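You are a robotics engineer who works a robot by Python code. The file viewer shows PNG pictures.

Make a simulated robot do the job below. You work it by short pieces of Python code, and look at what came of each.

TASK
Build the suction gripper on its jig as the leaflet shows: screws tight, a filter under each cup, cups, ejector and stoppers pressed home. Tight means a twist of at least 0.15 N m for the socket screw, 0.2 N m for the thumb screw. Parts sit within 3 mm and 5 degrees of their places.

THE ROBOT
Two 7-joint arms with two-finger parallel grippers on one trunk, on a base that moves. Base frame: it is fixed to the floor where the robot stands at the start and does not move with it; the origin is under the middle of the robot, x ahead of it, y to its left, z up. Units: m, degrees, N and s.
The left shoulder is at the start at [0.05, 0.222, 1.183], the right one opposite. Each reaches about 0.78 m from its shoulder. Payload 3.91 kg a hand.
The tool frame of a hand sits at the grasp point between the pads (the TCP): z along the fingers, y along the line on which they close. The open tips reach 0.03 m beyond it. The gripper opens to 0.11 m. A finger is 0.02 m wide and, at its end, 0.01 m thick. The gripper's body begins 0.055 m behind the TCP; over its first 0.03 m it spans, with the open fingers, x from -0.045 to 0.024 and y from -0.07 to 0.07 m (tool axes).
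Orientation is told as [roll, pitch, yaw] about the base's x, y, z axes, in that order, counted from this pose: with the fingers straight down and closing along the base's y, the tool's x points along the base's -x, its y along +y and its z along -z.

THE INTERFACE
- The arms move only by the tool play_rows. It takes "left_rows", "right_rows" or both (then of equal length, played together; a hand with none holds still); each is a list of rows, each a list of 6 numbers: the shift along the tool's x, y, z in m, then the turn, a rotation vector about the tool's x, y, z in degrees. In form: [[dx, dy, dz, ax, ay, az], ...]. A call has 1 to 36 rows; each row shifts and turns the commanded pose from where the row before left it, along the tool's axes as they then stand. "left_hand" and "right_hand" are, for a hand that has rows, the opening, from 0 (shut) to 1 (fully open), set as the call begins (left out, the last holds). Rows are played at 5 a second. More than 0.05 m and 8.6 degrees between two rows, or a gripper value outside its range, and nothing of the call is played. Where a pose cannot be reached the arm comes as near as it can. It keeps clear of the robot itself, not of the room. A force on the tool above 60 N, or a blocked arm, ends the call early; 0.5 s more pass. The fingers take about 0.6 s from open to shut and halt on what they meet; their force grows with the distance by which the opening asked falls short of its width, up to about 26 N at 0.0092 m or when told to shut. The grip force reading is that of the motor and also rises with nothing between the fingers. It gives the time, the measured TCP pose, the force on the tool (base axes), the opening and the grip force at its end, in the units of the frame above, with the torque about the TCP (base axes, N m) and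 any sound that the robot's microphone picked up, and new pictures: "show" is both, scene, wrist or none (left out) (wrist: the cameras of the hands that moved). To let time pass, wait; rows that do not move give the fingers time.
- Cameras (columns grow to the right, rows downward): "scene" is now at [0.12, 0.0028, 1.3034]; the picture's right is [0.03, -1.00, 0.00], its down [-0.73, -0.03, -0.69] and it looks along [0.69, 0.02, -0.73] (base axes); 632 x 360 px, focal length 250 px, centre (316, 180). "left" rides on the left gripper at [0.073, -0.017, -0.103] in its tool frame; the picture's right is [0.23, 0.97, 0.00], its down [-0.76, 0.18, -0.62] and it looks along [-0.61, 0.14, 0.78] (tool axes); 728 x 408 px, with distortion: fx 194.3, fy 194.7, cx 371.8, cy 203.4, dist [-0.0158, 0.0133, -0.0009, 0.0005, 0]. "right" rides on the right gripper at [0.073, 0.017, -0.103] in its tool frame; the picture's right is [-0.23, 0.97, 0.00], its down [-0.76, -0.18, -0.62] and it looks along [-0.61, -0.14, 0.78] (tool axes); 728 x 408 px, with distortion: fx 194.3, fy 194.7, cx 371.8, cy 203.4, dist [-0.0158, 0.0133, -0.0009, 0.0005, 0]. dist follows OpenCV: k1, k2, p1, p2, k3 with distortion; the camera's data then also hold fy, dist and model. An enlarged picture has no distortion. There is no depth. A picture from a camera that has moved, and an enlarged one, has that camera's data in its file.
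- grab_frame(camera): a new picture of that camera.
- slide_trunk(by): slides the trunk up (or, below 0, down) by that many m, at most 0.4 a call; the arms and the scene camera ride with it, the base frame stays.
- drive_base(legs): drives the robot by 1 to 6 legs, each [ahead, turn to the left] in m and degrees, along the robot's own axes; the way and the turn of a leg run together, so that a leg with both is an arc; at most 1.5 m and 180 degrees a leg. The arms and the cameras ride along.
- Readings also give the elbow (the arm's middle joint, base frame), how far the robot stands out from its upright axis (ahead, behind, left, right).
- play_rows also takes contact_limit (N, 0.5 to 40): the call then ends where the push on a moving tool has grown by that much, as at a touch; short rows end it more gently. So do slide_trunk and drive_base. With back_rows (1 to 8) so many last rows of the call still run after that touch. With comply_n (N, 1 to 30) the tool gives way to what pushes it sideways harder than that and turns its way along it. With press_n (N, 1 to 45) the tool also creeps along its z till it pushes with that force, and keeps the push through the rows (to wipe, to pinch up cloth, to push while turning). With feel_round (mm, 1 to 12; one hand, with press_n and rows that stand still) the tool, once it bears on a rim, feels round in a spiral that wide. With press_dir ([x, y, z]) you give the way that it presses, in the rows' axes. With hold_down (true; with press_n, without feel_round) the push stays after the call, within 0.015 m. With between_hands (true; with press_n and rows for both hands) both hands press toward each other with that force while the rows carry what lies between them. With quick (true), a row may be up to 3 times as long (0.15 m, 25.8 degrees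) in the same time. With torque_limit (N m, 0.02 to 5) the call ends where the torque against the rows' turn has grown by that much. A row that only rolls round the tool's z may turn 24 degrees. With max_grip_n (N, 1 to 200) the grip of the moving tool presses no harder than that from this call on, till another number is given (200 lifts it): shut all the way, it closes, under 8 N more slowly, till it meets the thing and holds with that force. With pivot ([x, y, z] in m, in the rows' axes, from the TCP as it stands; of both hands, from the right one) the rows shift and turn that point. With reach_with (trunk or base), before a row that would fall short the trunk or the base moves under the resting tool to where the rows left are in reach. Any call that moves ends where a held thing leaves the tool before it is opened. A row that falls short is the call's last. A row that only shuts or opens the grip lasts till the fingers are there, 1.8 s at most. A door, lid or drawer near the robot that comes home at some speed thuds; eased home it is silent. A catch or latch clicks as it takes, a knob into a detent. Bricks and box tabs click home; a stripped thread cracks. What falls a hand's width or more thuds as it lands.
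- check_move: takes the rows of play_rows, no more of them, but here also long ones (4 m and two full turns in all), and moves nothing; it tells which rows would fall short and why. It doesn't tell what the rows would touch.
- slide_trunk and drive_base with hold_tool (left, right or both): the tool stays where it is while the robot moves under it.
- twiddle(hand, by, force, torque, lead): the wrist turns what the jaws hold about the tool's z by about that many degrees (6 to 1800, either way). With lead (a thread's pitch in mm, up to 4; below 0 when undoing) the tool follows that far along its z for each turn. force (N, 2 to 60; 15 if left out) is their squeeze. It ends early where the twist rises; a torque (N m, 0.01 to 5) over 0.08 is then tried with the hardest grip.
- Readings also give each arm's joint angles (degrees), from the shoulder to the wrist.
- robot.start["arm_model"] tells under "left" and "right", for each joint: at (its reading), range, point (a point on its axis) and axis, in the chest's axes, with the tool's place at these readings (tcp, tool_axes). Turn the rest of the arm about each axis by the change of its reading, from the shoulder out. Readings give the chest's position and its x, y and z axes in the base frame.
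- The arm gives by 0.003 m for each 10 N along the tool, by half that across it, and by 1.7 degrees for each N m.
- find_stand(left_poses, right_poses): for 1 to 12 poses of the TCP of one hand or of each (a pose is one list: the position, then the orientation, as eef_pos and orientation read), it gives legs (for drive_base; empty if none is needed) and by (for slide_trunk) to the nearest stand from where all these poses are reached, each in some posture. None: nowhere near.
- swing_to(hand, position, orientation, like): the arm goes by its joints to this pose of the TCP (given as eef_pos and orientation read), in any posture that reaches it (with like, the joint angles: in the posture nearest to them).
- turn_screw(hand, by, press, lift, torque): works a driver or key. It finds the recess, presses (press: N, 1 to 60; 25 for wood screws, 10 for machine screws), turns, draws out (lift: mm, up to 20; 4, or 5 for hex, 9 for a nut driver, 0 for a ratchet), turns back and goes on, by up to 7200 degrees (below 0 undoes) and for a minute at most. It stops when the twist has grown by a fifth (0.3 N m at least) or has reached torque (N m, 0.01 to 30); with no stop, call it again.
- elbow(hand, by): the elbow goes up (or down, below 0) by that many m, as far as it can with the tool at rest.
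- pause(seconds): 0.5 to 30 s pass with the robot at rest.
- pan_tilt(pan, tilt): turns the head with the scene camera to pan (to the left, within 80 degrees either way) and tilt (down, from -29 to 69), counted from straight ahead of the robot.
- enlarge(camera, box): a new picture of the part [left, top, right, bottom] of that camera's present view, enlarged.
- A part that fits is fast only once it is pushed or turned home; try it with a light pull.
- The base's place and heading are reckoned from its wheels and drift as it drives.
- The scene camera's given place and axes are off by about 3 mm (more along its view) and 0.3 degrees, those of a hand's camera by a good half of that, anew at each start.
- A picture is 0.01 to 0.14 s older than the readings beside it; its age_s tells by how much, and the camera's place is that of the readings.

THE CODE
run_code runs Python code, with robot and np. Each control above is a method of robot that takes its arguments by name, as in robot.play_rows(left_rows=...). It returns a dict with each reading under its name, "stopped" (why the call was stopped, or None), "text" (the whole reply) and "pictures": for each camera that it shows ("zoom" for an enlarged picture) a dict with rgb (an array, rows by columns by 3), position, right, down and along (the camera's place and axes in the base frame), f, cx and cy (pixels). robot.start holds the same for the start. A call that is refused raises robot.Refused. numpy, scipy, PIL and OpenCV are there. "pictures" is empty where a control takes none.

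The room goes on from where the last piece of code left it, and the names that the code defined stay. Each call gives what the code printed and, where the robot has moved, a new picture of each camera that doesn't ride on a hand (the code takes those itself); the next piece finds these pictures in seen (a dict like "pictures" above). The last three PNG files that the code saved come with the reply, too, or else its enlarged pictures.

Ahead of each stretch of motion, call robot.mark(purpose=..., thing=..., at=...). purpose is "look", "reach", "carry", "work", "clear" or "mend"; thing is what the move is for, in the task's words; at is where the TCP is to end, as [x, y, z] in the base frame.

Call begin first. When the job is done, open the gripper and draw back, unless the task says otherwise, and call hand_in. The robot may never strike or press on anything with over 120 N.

Request:
begin()

```text
The code runs in /workdir/runs/start0.
time_s: 0.0
left_eef_pos: [0.3494, 0.2016, 1.2118]
left_orientation: [0.1, 0.0, 0.1]
left_wrist_force: [-0.2, 0.3, 0.3]
left_ft_torque: [-0.03, 0.03, 0.0]
left_finger_gap: 0.1099
left_grasp_force: 0.1
left_joint angles: [-30.8, 133.7, 60.9, 109.2, 131.3, -94.7, 54.3]
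left_elbow: [0.1711, 0.425, 1.3674]
right_eef_pos: [0.3642, -0.175, 1.1987]
right_orientation: [0.1, 0.0, -0.1]
right_wrist_force: [-0.7, 1.1, 0.3]
right_ft_torque: [0.01, 0.02, -0.01]
right_finger_gap: 0.1101
right_grasp_force: 0.0
right_joint angles: [108.0, 43.6, -70.6, 107.5, -66.0, 115.1, -108.2]
right_elbow: [0.2632, -0.4154, 1.2589]
trunk travel left (down, up): [-0.425, 0.057]
robot x, y, heading: [0.0007, 0.0007, 0.0]
stands out: [0.409, 0.293, 0.496, 0.482]
chest position: [0.0002, -0.0001, 1.1826]
chest axes: [[1.0, 0.0, 0.0], [0.0, 1.0, 0.0], [0.0, 0.0, 1.0]]
head pan, tilt: [2.0, 46.6]
at 0 s; pictures: scene
```

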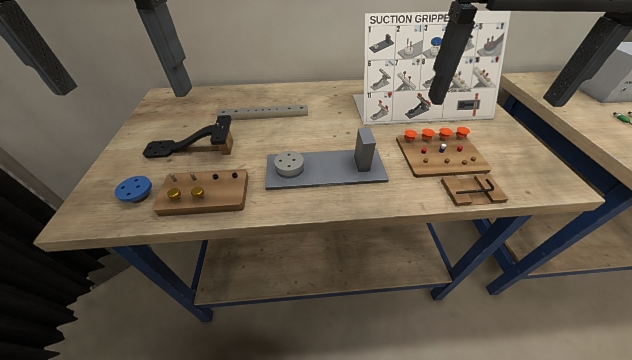

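```python
import json
print(robot.start.keys())
print(robot.start['pictures'].keys())
p=robot.start['pictures']['scene']
print({k:v for k,v in p.items() if k!='rgb'})
print(robot.start['arm_model'])
from PIL import Image
def save(pic,name):
    Image.fromarray(np.asarray(pic['rgb']).astype(np.uint8)).save(name)
r=robot.enlarge(camera='scene',box=[355,5,515,125]); save(r['pictures']['zoom'],'z1.png'); print(r['pictures']['zoom']['rgb'].shape)
r=robot.grab_frame(camera='left'); save(r['pictures']['left'],'l.png')
r=robot.grab_frame(camera='right'); save(r['pictures']['right'],'r.png')
print({k:v for k,v in r['pictures']['right'].items() if k!='rgb'})
```

```text
dict_keys(['stopped', 'text', 'time_s', 'left_eef_pos', 'left_orientation', 'left_wrist_force', 'left_ft_torque', 'left_finger_gap', 'left_grasp_force', 'left_joint angles', 'left_elbow', 'right_eef_pos', 'right_orientation', 'right_wrist_force', 'right_ft_torque', 'right_finger_gap', 'right_grasp_force', 'right_joint angles', 'right_elbow', 'trunk travel left (down, up)', 'robot x, y, heading', 'stands out', 'chest position', 'chest axes', 'head pan, tilt', 'pictures', 'arm_model'])
dict_keys(['scene', 'right', 'left'])
{'position': array([0.12  , 0.0028, 1.3034]), 'right': array([ 0.0346, -0.9994,  0.    ]), 'down': array([-0.7256, -0.0252, -0.6876]), 'along': array([ 0.6872,  0.0238, -0.7261]), 'f': 250.4, 'cx': 316.0, 'cy': 180.0, 'age_s': 0.041}
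{'left': {'at': [-30.77, 133.72, 60.95, 109.22, 131.27, -94.68, 54.29], 'range': [[-66.0, 170.0], [-23.0, 147.0], [-147.0, 147.0], [2.0, 144.0], [-164.0, 164.0], [-115.0, 115.0], [-172.0, 172.0]], 'point': [[0.05, 0.1578, 0.0], [0.05, 0.2222, 0.0], [0.0816, 0.2868, 0.053], [0.17, 0.4252, 0.1826], [0.2353, 0.3604, 0.2034], [0.3495, 0.2021, 0.2195], [0.3495, 0.2021, 0.1645]], 'axis': [[0.0, -1.0, 0.0], [0.8592, 0.0, -0.5116], [-0.3536, -0.7227, -0.5938], [0.5715, 0.3356, -0.7488], [-0.5829, 0.8084, -0.0825], [-0.8111, -0.5849, -0.0004], [-0.0008, 0.0005, 1.0]], 'slides': [False, False, False, False, False, False, False], 'tcp': [0.3496, 0.202, 0.0295], 'tool_axes': [[-1.0, -0.0015, -0.0008], [-0.0015, 1.0, -0.0005], [0.0008, -0.0005, -1.0]]}, 'right': {'at': [107.95, 43.56, -70.56, 107.48, -65.96, 115.13, -108.24], 'range': [[-66.0, 170.0], [-23.0, 147.0], [-147.0, 147.0], [2.0, 144.0], [-164.0, 164.0], [-115.0, 115.0], [-172.0, 172.0]], 'point': [[0.05, -0.1578, 0.0], [0.05, -0.2222, 0.0], [0.1115, -0.2838, 0.0199], [0.2655, -0.4137, 0.0768], [0.3079, -0.3436, 0.1234], [0.3637, -0.1754, 0.2069], [0.3637, -0.1753, 0.1519]], 'axis': [[0.0, -1.0, 0.0], [0.3083, 0.0, -0.9513], [0.6893, -0.6892, 0.2234], [-0.5089, -0.2412, 0.8264], [0.2848, 0.8587, 0.426], [-0.9492, 0.3147, 0.0003], [0.0002, 0.0014, -1.0]], 'slides': [False, False, False, False, False, False, False], 'tcp': [0.3638, -0.1751, 0.0169], 'tool_axes': [[-1.0, 0.0017, -0.0002], [0.0017, 1.0, 0.0014], [0.0002, 0.0014, -1.0]]}}
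(360, 632, 3)
{'position': array([ 0.2929, -0.1588,  1.3026]), 'right': array([0.2284, 0.9735, 0.0023]), 'down': array([ 0.7604, -0.1799,  0.6241]), 'along': array([ 0.608 , -0.1407, -0.7813]), 'f': 194.3, 'cx': 371.8, 'cy': 203.4, 'fy': 194.7, 'dist': array([-0.0158,  0.0133, -0.0009,  0.0005,  0.    ]), 'model': 'radial', 'age_s': 0.033}
at 0 s; pictures: z1.png, l.png, r.png
```

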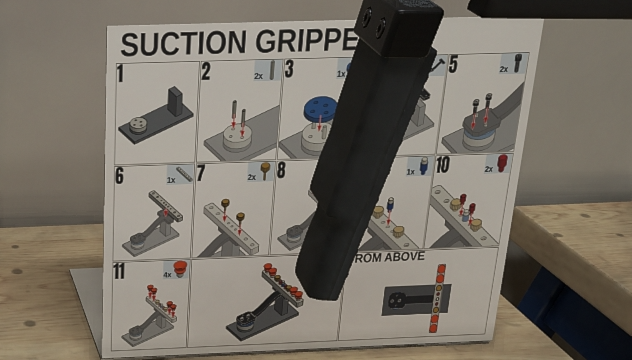

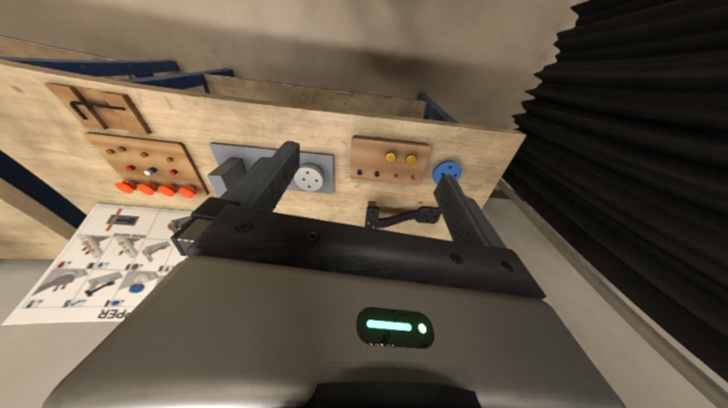

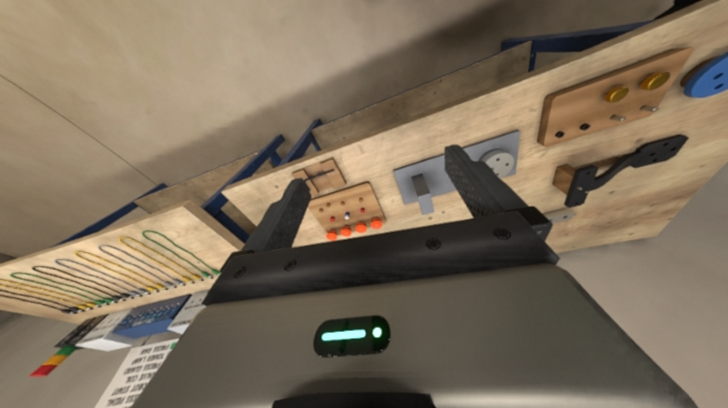

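```python
def zoom(cam,box,name=None,rot=0):
    r=robot.enlarge(camera=cam,box=box); z=r['pictures']['zoom']
    if name:
        im=Image.fromarray(np.asarray(z['rgb']).astype(np.uint8))
        if rot: im=im.rotate(rot,expand=True)
        im=im.resize((im.width*2,im.height*2),Image.LANCZOS)
        im.save(name)
    return z
zoom('scene',[362,20,442,65],'z1.png')
zoom('scene',[362,55,442,100],'z2.png')
zoom('scene',[440,20,510,95],'z3.png')
```

```text
at 0 s; pictures: z1.png, z2.png, z3.png
```

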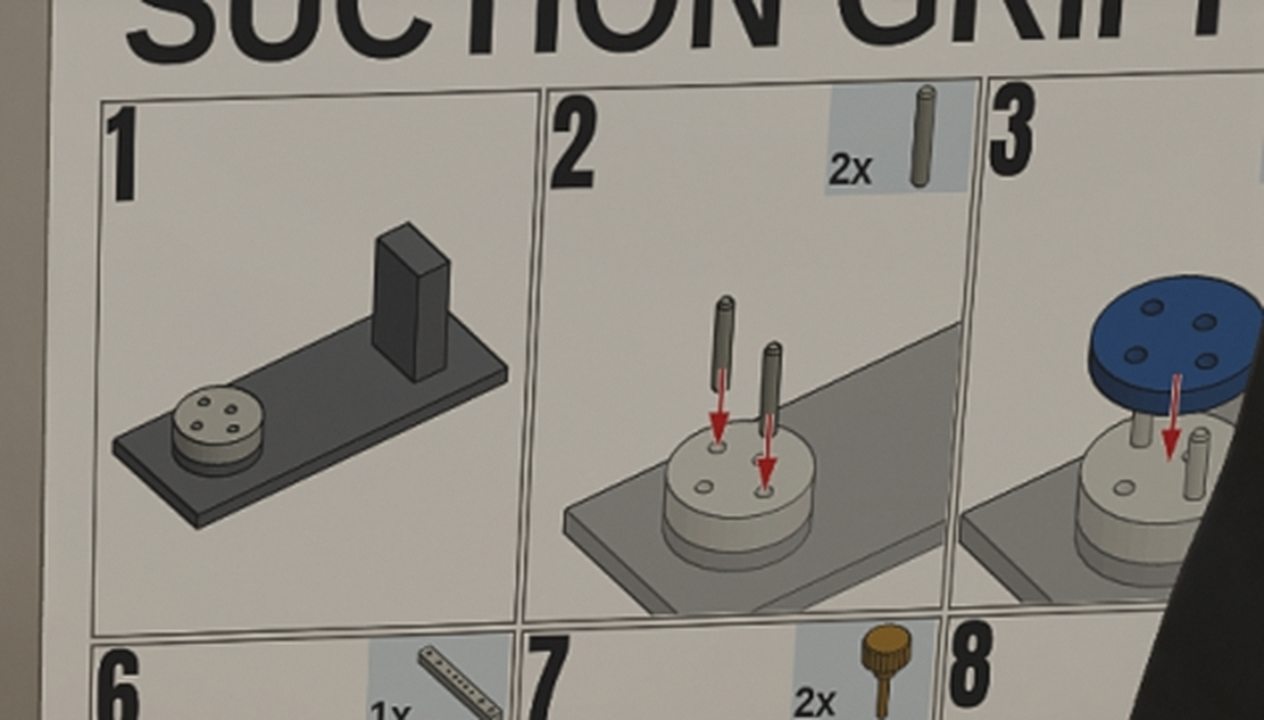

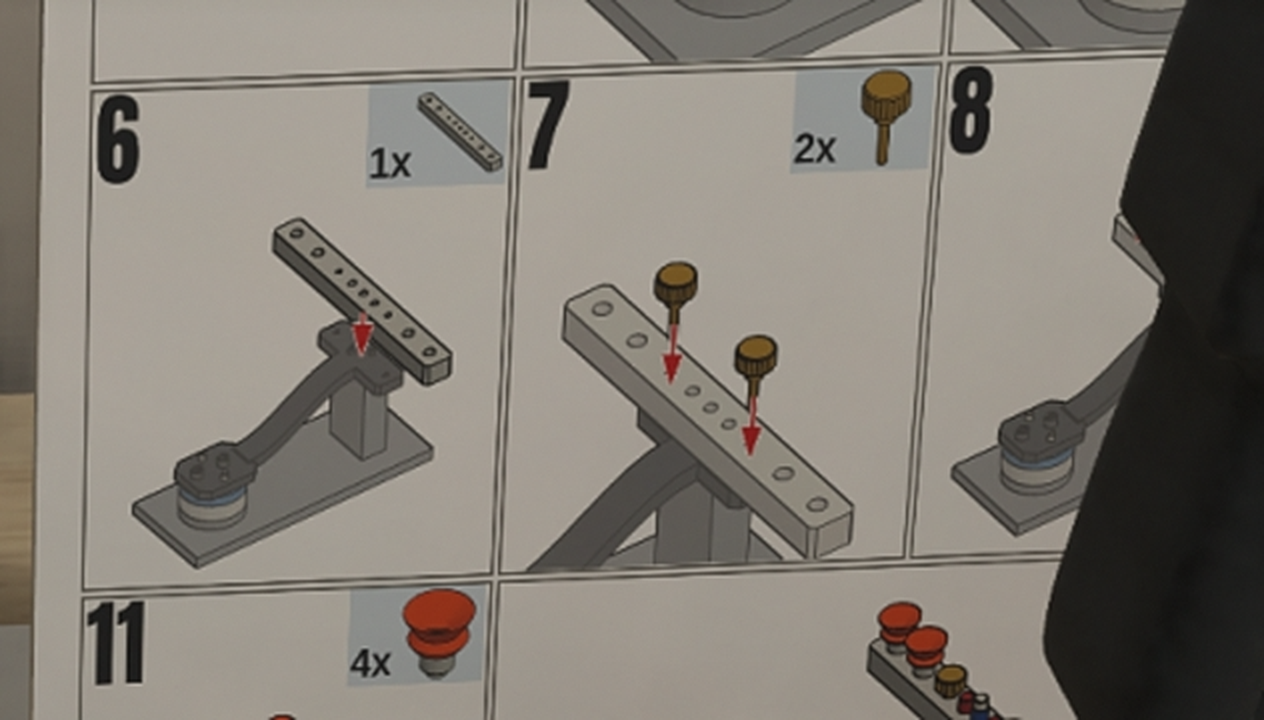

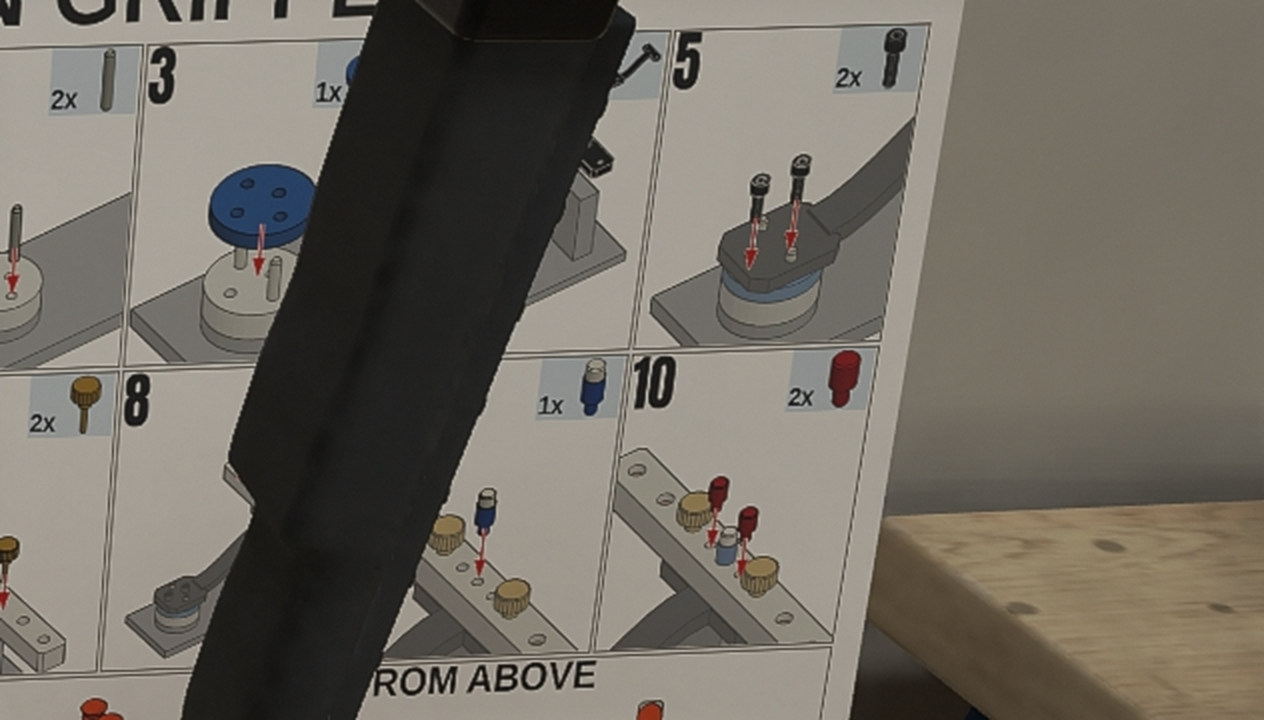

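```python
zoom('scene',[362,82,442,127],'z1.png')
zoom('scene',[432,80,512,125],'z2.png')
zoom('left',[0,195,210,330],'z3.png',rot=180)
```

```text
at 0 s; pictures: z1.png, z2.png, z3.png
```

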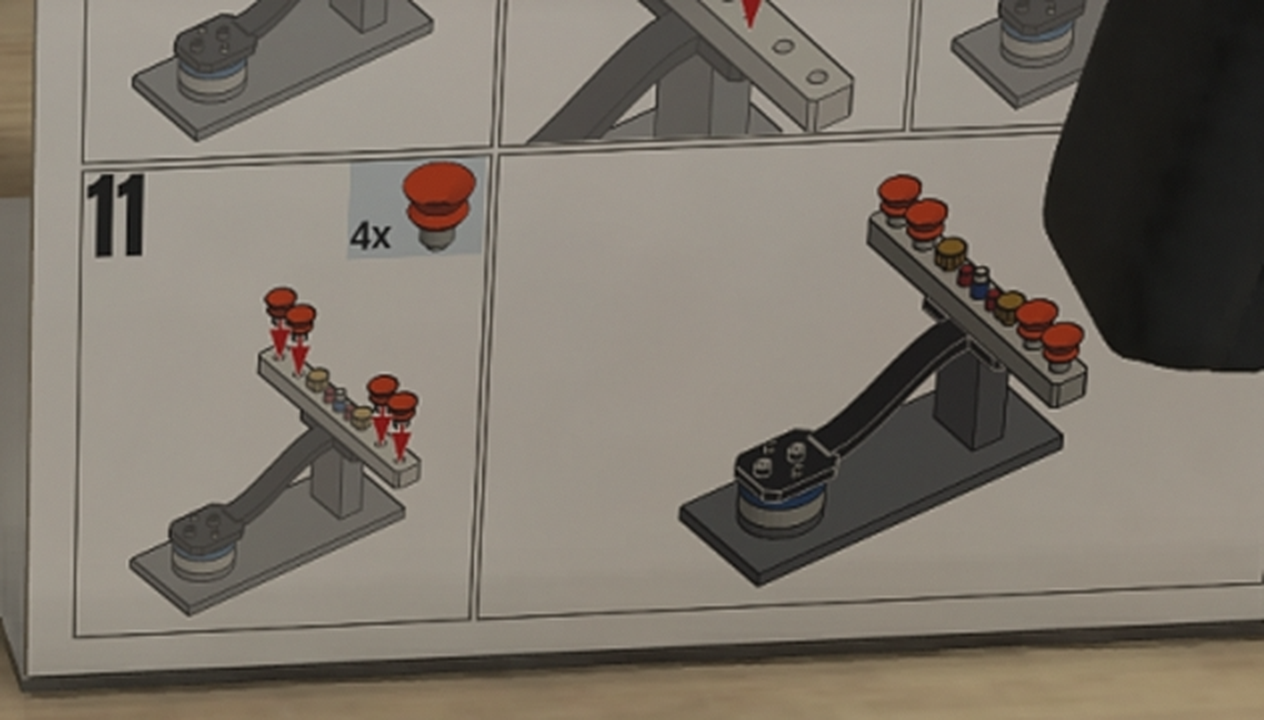

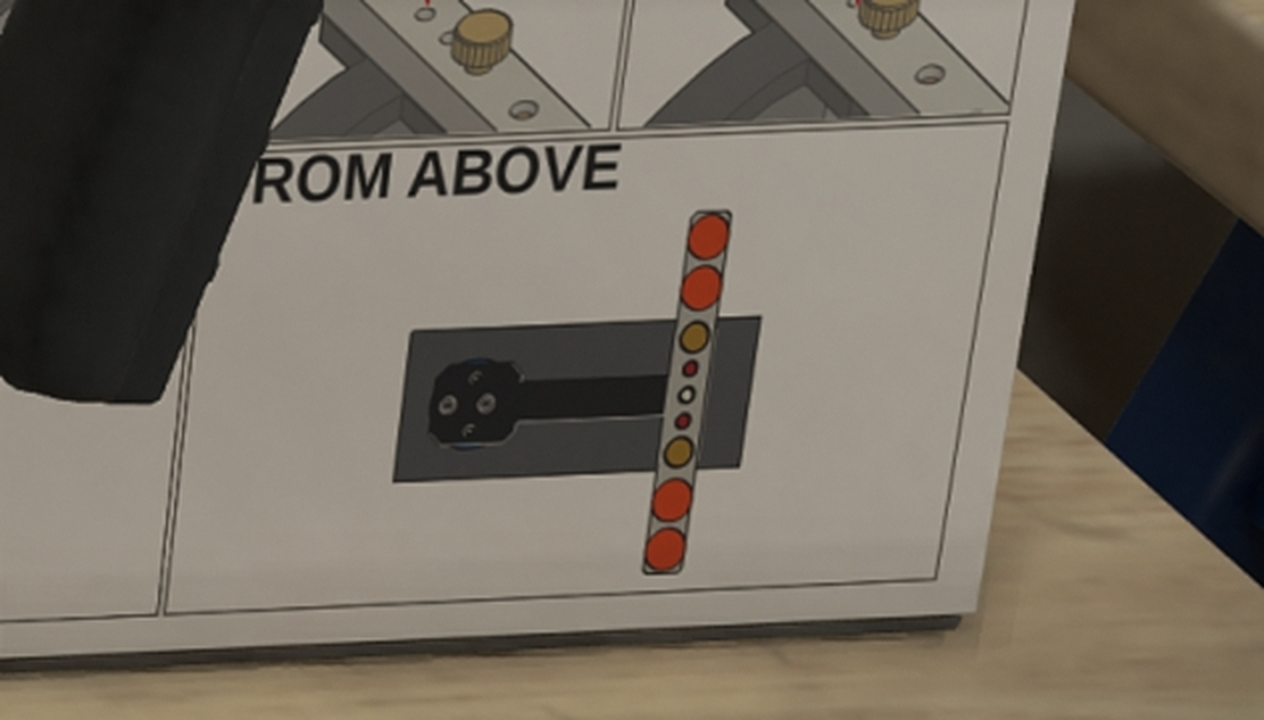

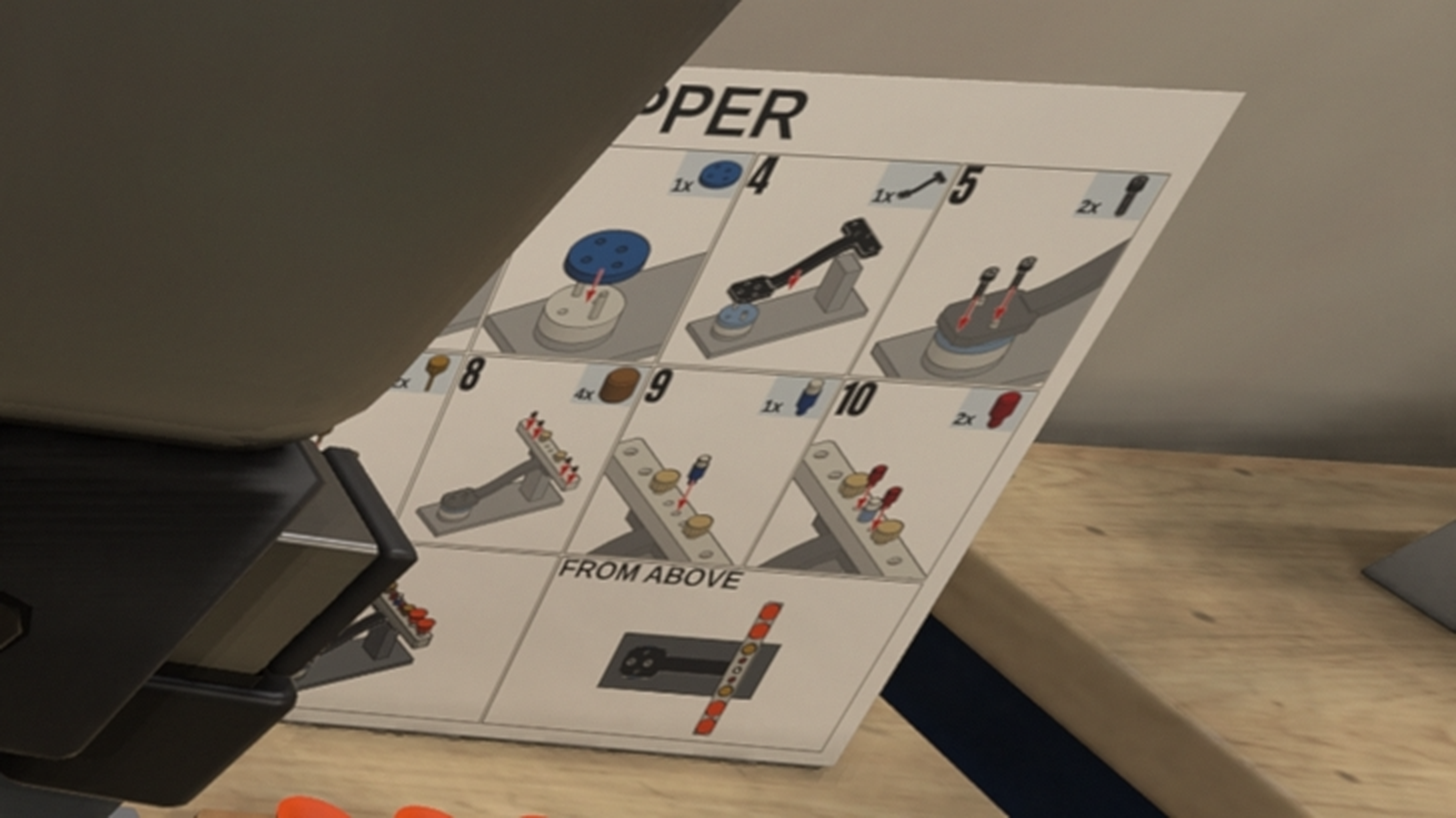

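```python
zoom('scene',[255,115,395,195],'z1.png')
zoom('scene',[108,150,258,225],'z2.png')
zoom('scene',[135,95,315,170],'z3.png')
```

```text
at 0 s; pictures: z1.png, z2.png, z3.png
```

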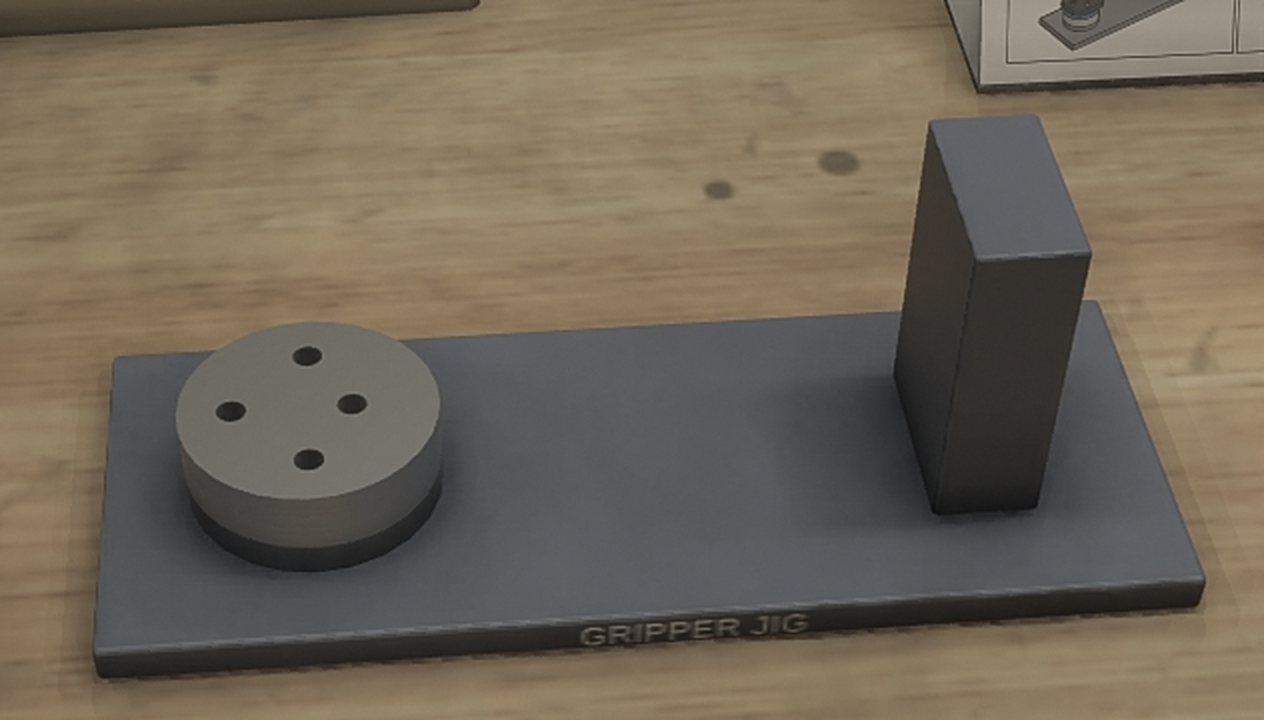

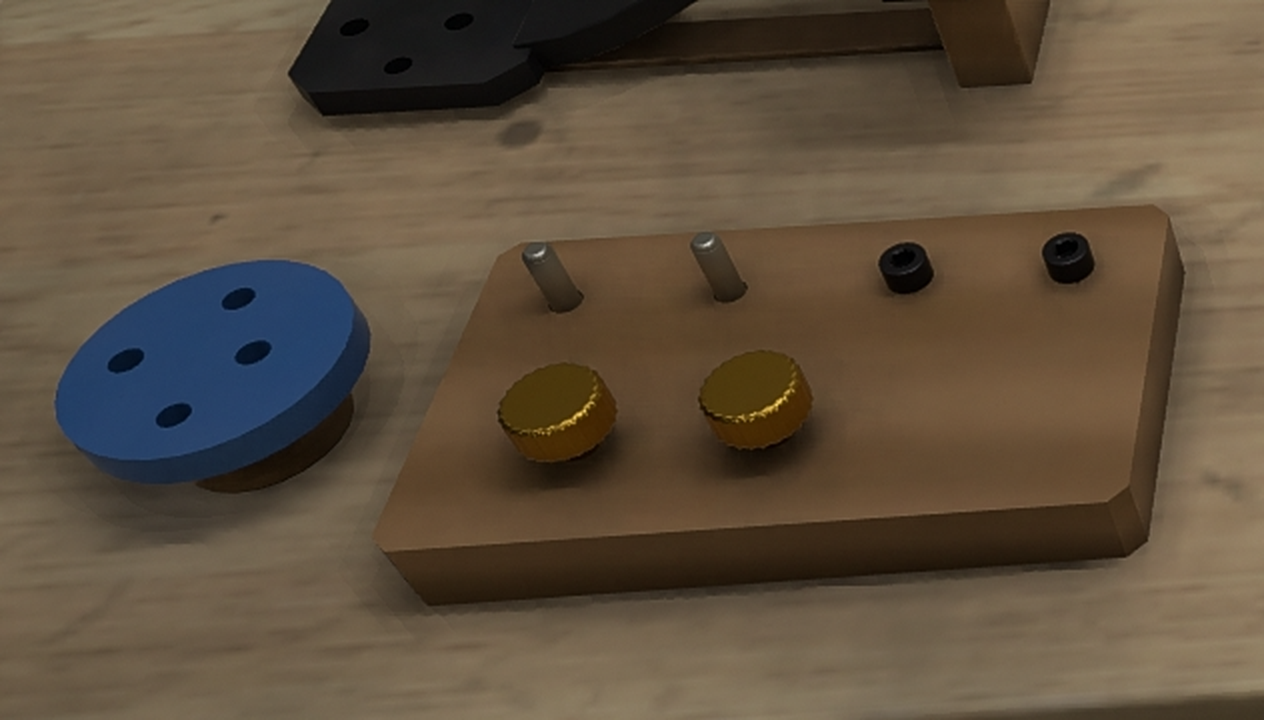

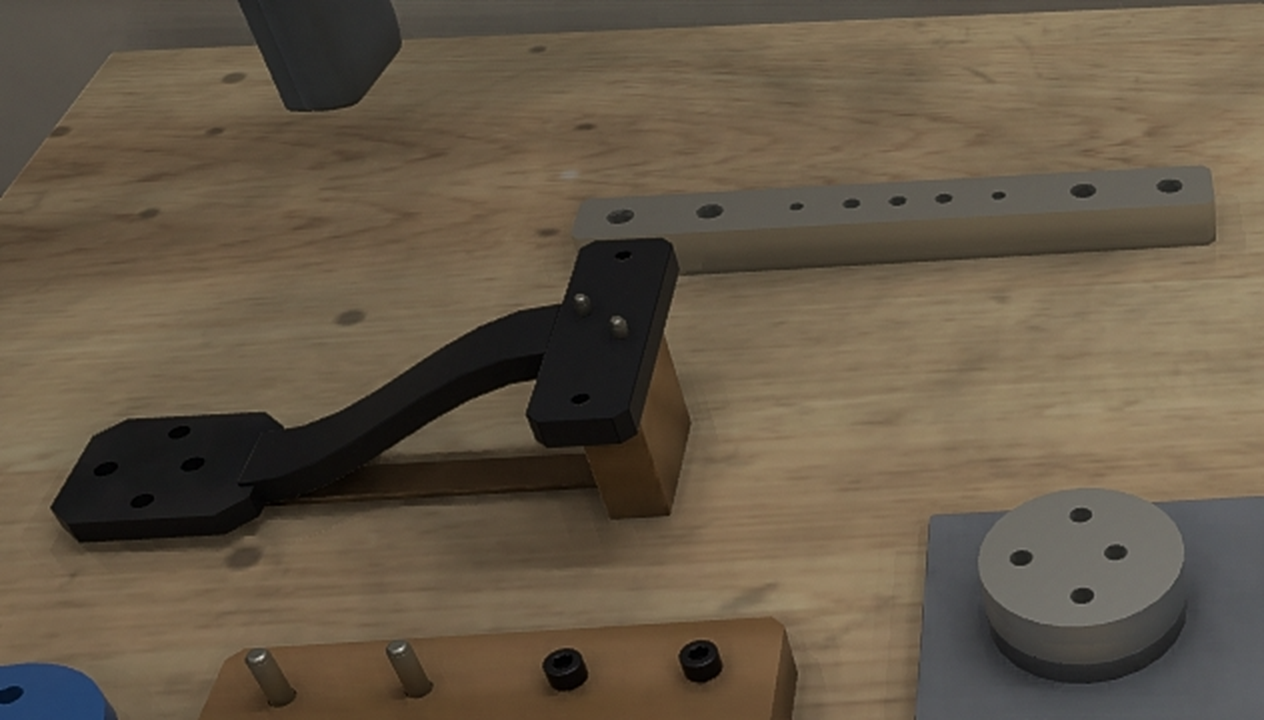

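```python
zoom('scene',[392,120,497,180],'z1.png')
zoom('scene',[435,167,515,212],'z2.png')
zoom('left',[50,240,150,310],'z3.png',rot=180)
```

```text
at 0 s; pictures: z1.png, z2.png, z3.png
```

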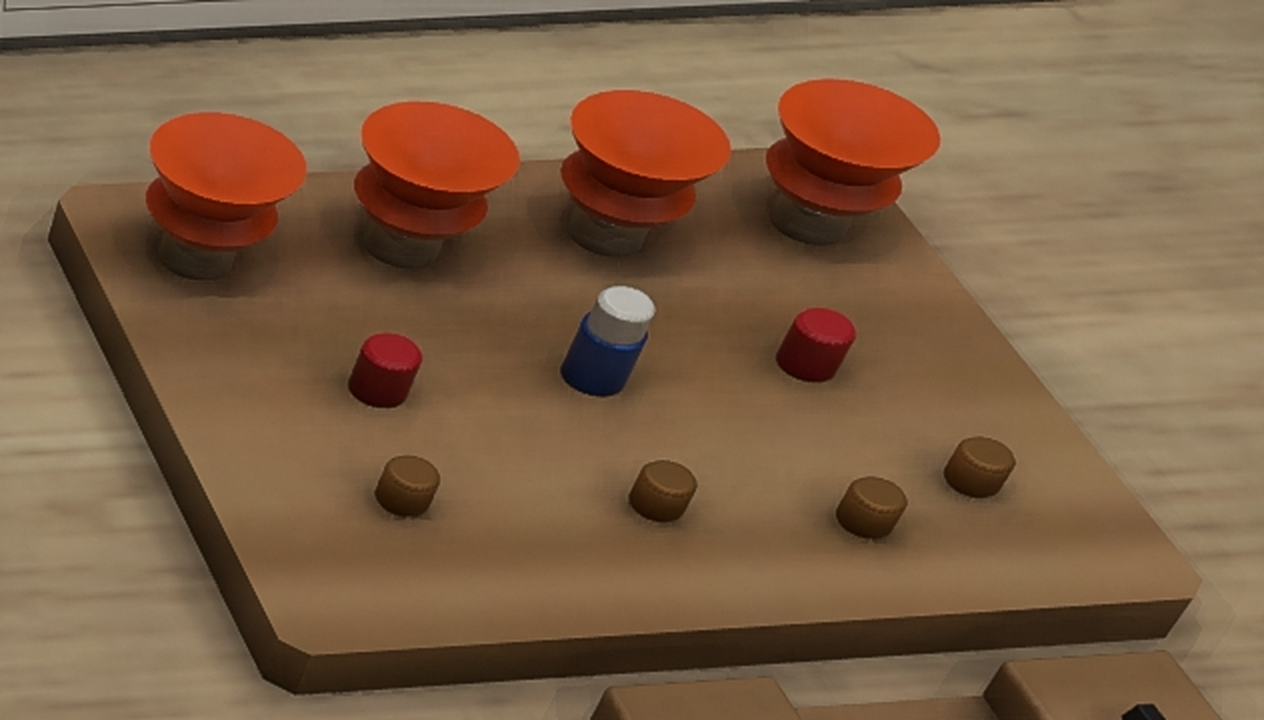

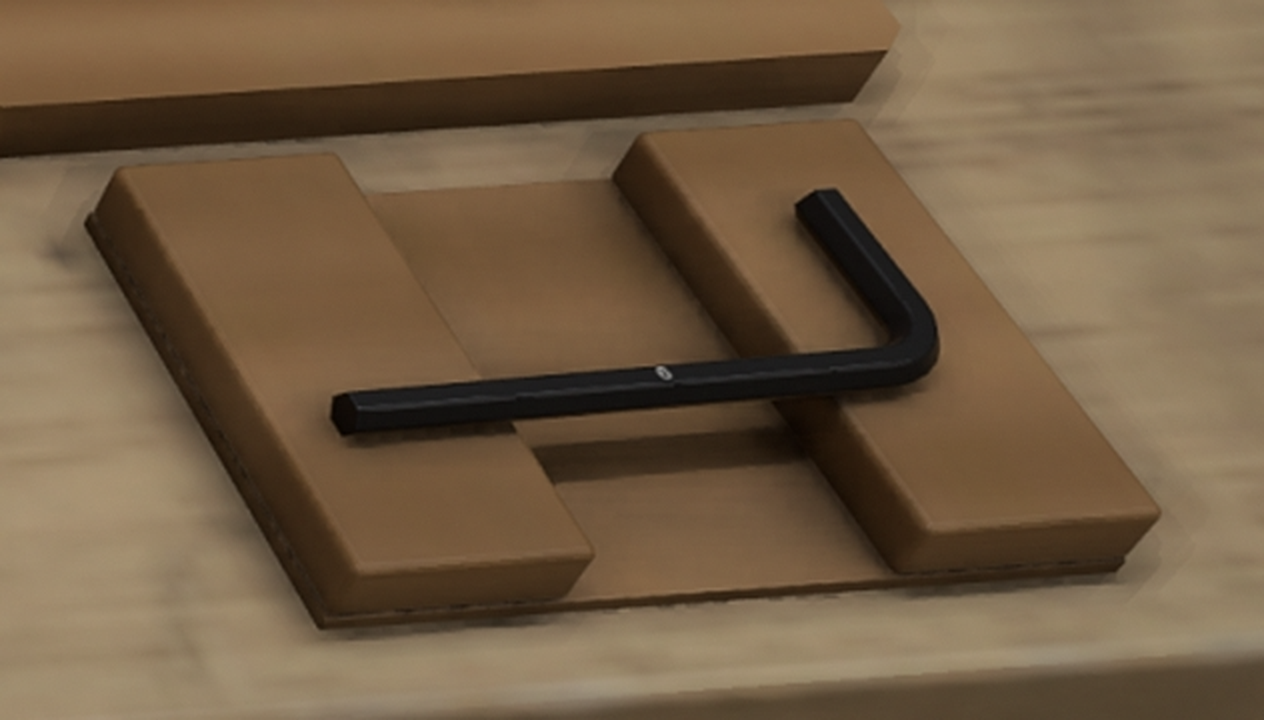

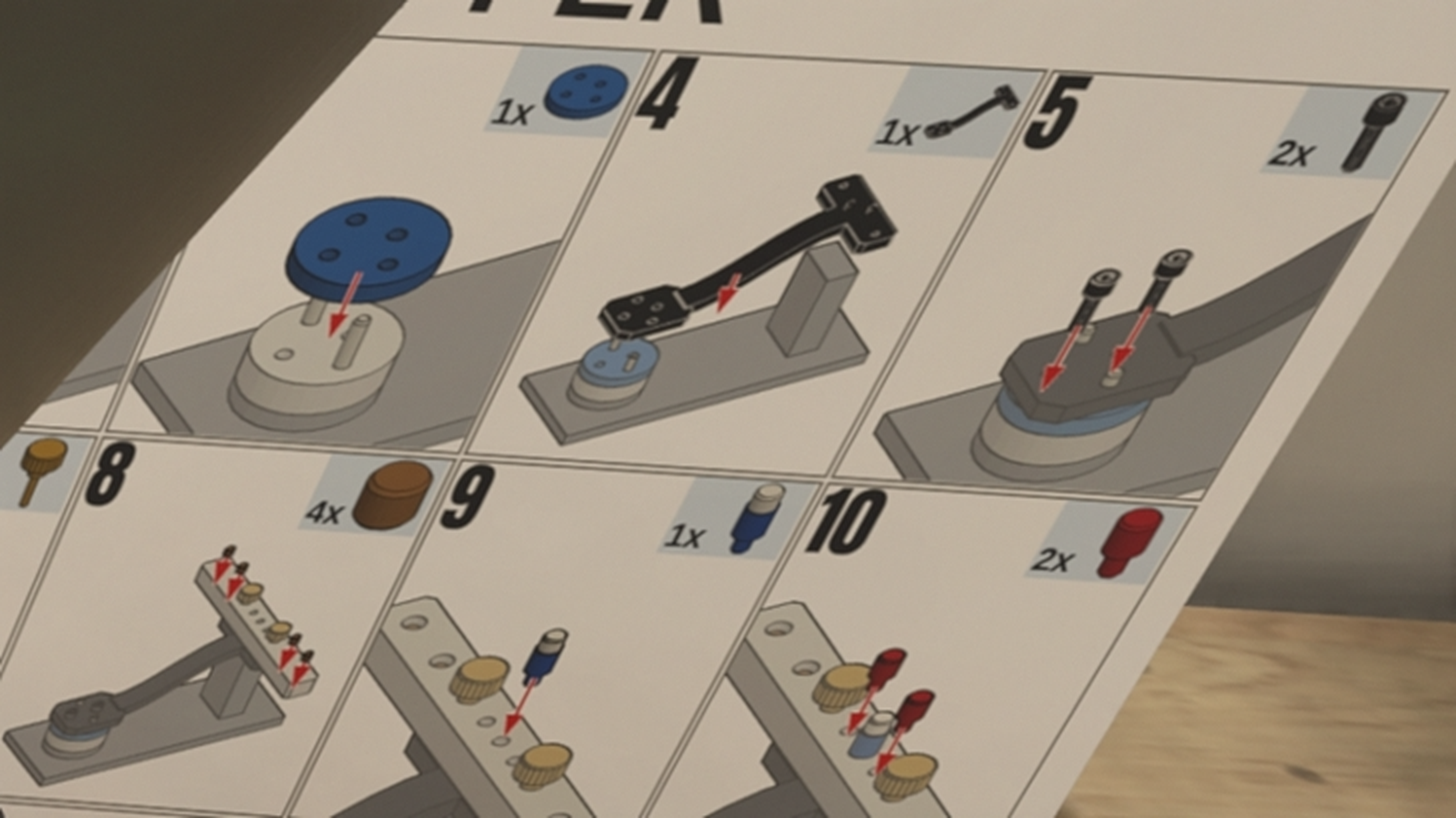

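```python
import cv2, pickle
from scipy.spatial.transform import Rotation as Rot
from scipy.optimize import least_squares
Z={}
def zoom(cam,box,name=None,rot=0,key=None,scale=2):
    r=robot.enlarge(camera=cam,box=[float(b) for b in box]); z=dict(r['pictures']['zoom']); z['cam']=cam
    z['rd']={k:v for k,v in r.items() if k not in('pictures','text')}
    if key: Z[key]=z
    if name:
        im=Image.fromarray(np.asarray(z['rgb']).astype(np.uint8))
        if rot: im=im.rotate(rot,expand=True)
        if scale!=1: im=im.resize((im.width*scale,im.height*scale),Image.LANCZOS)
        im.save(name)
    return z
z=zoom('scene',[255,115,395,195]); print({k:v for k,v in z.items() if k!='rgb'})
z=zoom('left',[270,150,350,200],'z1.png',key='l0_fl'); print({k:v for k,v in z.items() if k!='rgb'},z['rgb'].shape)
z=zoom('right',[455,135,540,185],'z2.png',key='r0_fl'); print({k:v for k,v in z.items() if k!='rgb'})
z=zoom('scene',[250,140,330,185],'z3.png',key='s0_fl'); print({k:v for k,v in z.items() if k!='rgb'})
```

```text
{'position': array([0.12  , 0.0028, 1.3034]), 'right': array([ 0.0346, -0.9994,  0.    ]), 'down': array([-0.7256, -0.0252, -0.6876]), 'along': array([ 0.6872,  0.0238, -0.7261]), 'f': 1126.9, 'cx': 275.5, 'cy': 292.5, 'age_s': 0.041, 'cam': 'scene', 'rd': {'stopped': None, '4.50 times; it has an f, cx and cy of its own': ''}}
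{'position': array([0.2786, 0.1842, 1.3167]), 'right': array([-2.290e-01,  9.734e-01,  8.000e-04]), 'down': array([0.7612, 0.1787, 0.6234]), 'along': array([ 0.6067,  0.1434, -0.782 ]), 'f': 1586.9, 'cx': 870.5, 'cy': 436.1, 'age_s': 0.026, 'cam': 'left', 'rd': {'stopped': None, '8.17 times; it has an f, cx and cy of its own': ''}} (409, 728, 3)
{'position': array([ 0.2929, -0.1588,  1.3026]), 'right': array([0.2284, 0.9735, 0.0023]), 'down': array([ 0.7604, -0.1799,  0.6241]), 'along': array([ 0.608 , -0.1407, -0.7813]), 'f': 1584.1, 'cx': -663.5, 'cy': 557.6, 'age_s': 0.033, 'cam': 'right', 'rd': {'stopped': None, '8.15 times; it has an f, cx and cy of its own': ''}}
{'position': array([0.12  , 0.0028, 1.3034]), 'right': array([ 0.0346, -0.9994,  0.    ]), 'down': array([-0.7256, -0.0252, -0.6876]), 'along': array([ 0.6872,  0.0238, -0.7261]), 'f': 1978.3, 'cx': 521.4, 'cy': 318.2, 'age_s': 0.041, 'cam': 'scene', 'rd': {'stopped': None, '7.90 times; it has an f, cx and cy of its own': ''}}
at 0 s; pictures: z1.png, z2.png, z3.png
```

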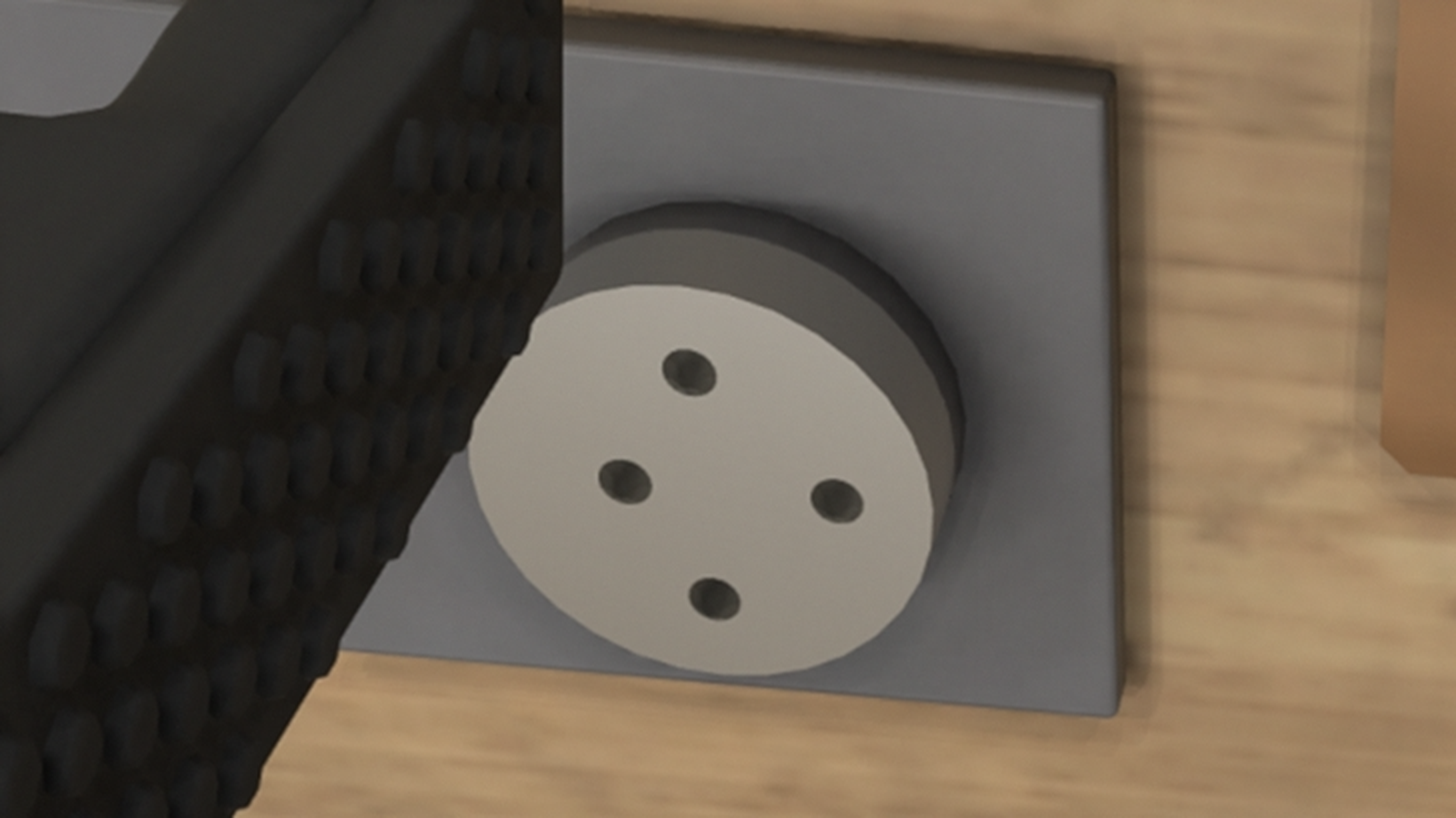

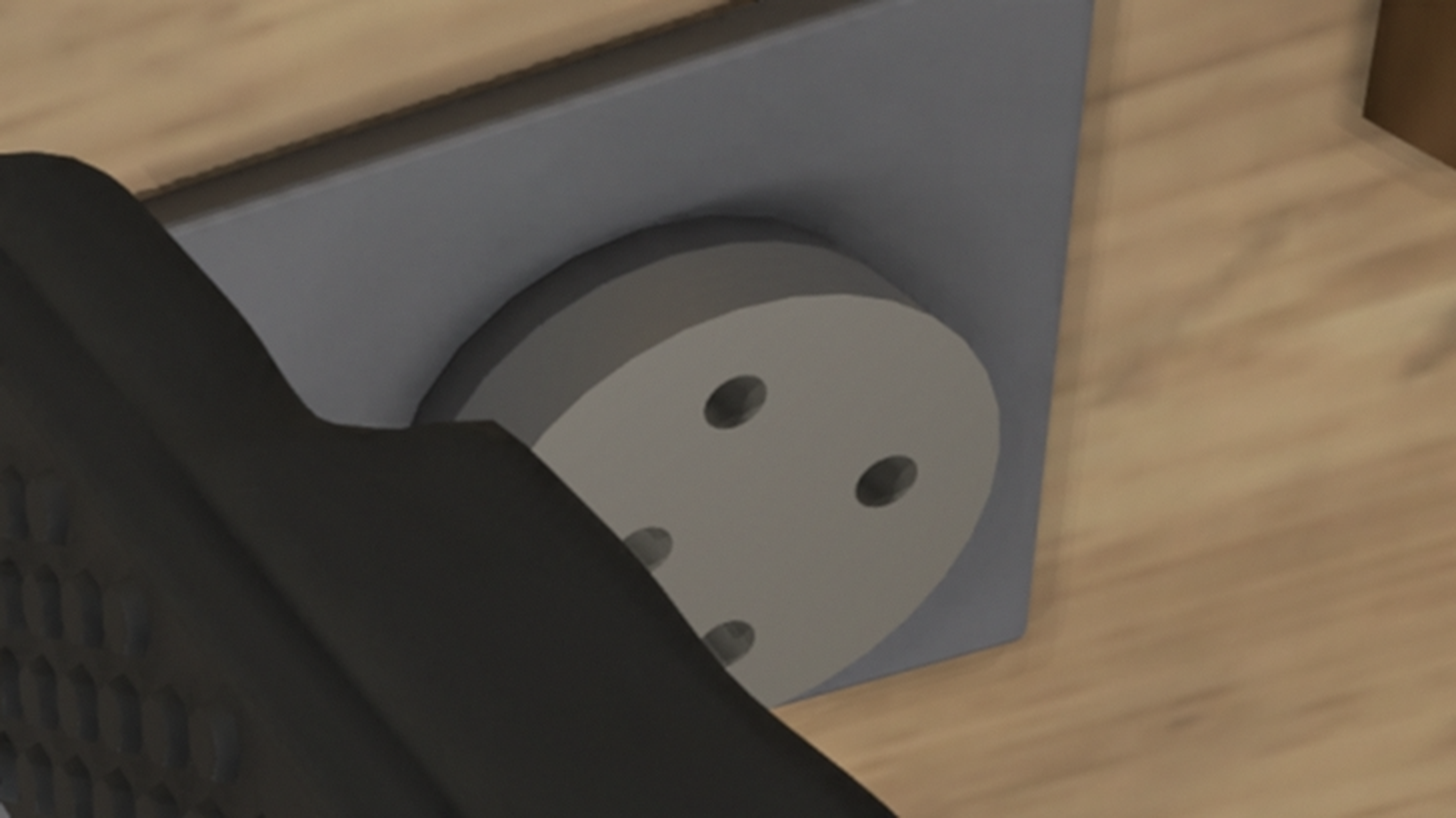

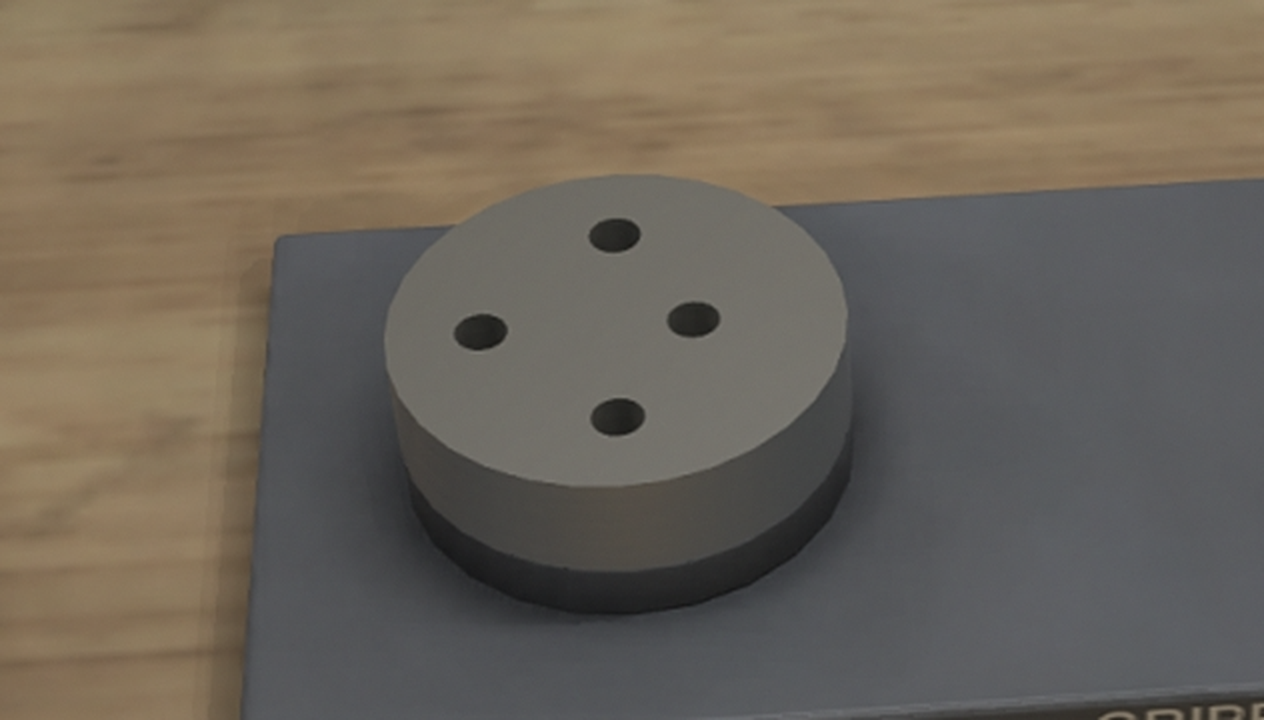

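```python
def cam(z):
    R=np.stack([z['right'],z['down'],z['along']],1).astype(float)
    U,_,Vt=np.linalg.svd(R); R=U@Vt
    return np.array(z['position'],float),R
def ray(z,U,V,s=2):
    p,R=cam(z); d=R@np.array([(U/s-z['cx'])/z['f'],(V/s-z['cy'])/z['f'],1]); return p,d/np.linalg.norm(d)
def proj(z,P,s=2):
    p,R=cam(z); q=(np.asarray(P,float)-p)@R
    return np.stack([q[...,0]/q[...,2]*z['f']+z['cx'],q[...,1]/q[...,2]*z['f']+z['cy']],-1)*s
def onz(z,U,V,h,s=2):
    p,d=ray(z,U,V,s); return p+d*(h-p[2])/d[2]
def tri(obs,s=2):
    A=np.zeros((3,3));b=np.zeros(3);rs=[]
    for k,U,V in obs:
        p,d=ray(Z[k],U,V,s); M=np.eye(3)-np.outer(d,d); A+=M;b+=M@p; rs.append((p,M))
    P=np.linalg.solve(A,b); return P,[round(float(np.linalg.norm(M@(P-p)))*1000,2) for p,M in rs]
np.set_printoptions(precision=4,suppress=True,linewidth=160)
print('near',tri([('s0_fl',618,416.5),('l0_fl',689.5,372),('r0_fl',735,402)]))
print('left',tri([('s0_fl',481,332),('l0_fl',837,500.5),('r0_fl',886,481)]))
print('far',tri([('s0_fl',615,235),('l0_fl',715,598.5)]))
print('right',tri([('s0_fl',694,319),('l0_fl',625,481.5)]))
zoom('left',[345,125,470,195],'z1.png',key='l0_b')
zoom('right',[535,45,705,150],'z2.png',key='r0_b')
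zoom('scene',[150,160,255,219],'z3.png',key='s0_b')
```

```text
near (array([0.5559, 0.0824, 0.8872]), [1.45, 2.44, 1.28])
left (array([0.5743, 0.1059, 0.8871]), [1.48, 2.44, 1.25])
far (array([0.5934, 0.088 , 0.8912]), [1.68, 1.68])
right (array([0.5743, 0.0736, 0.8911]), [1.61, 1.61])
at 0 s; pictures: z1.png, z2.png, z3.png
```

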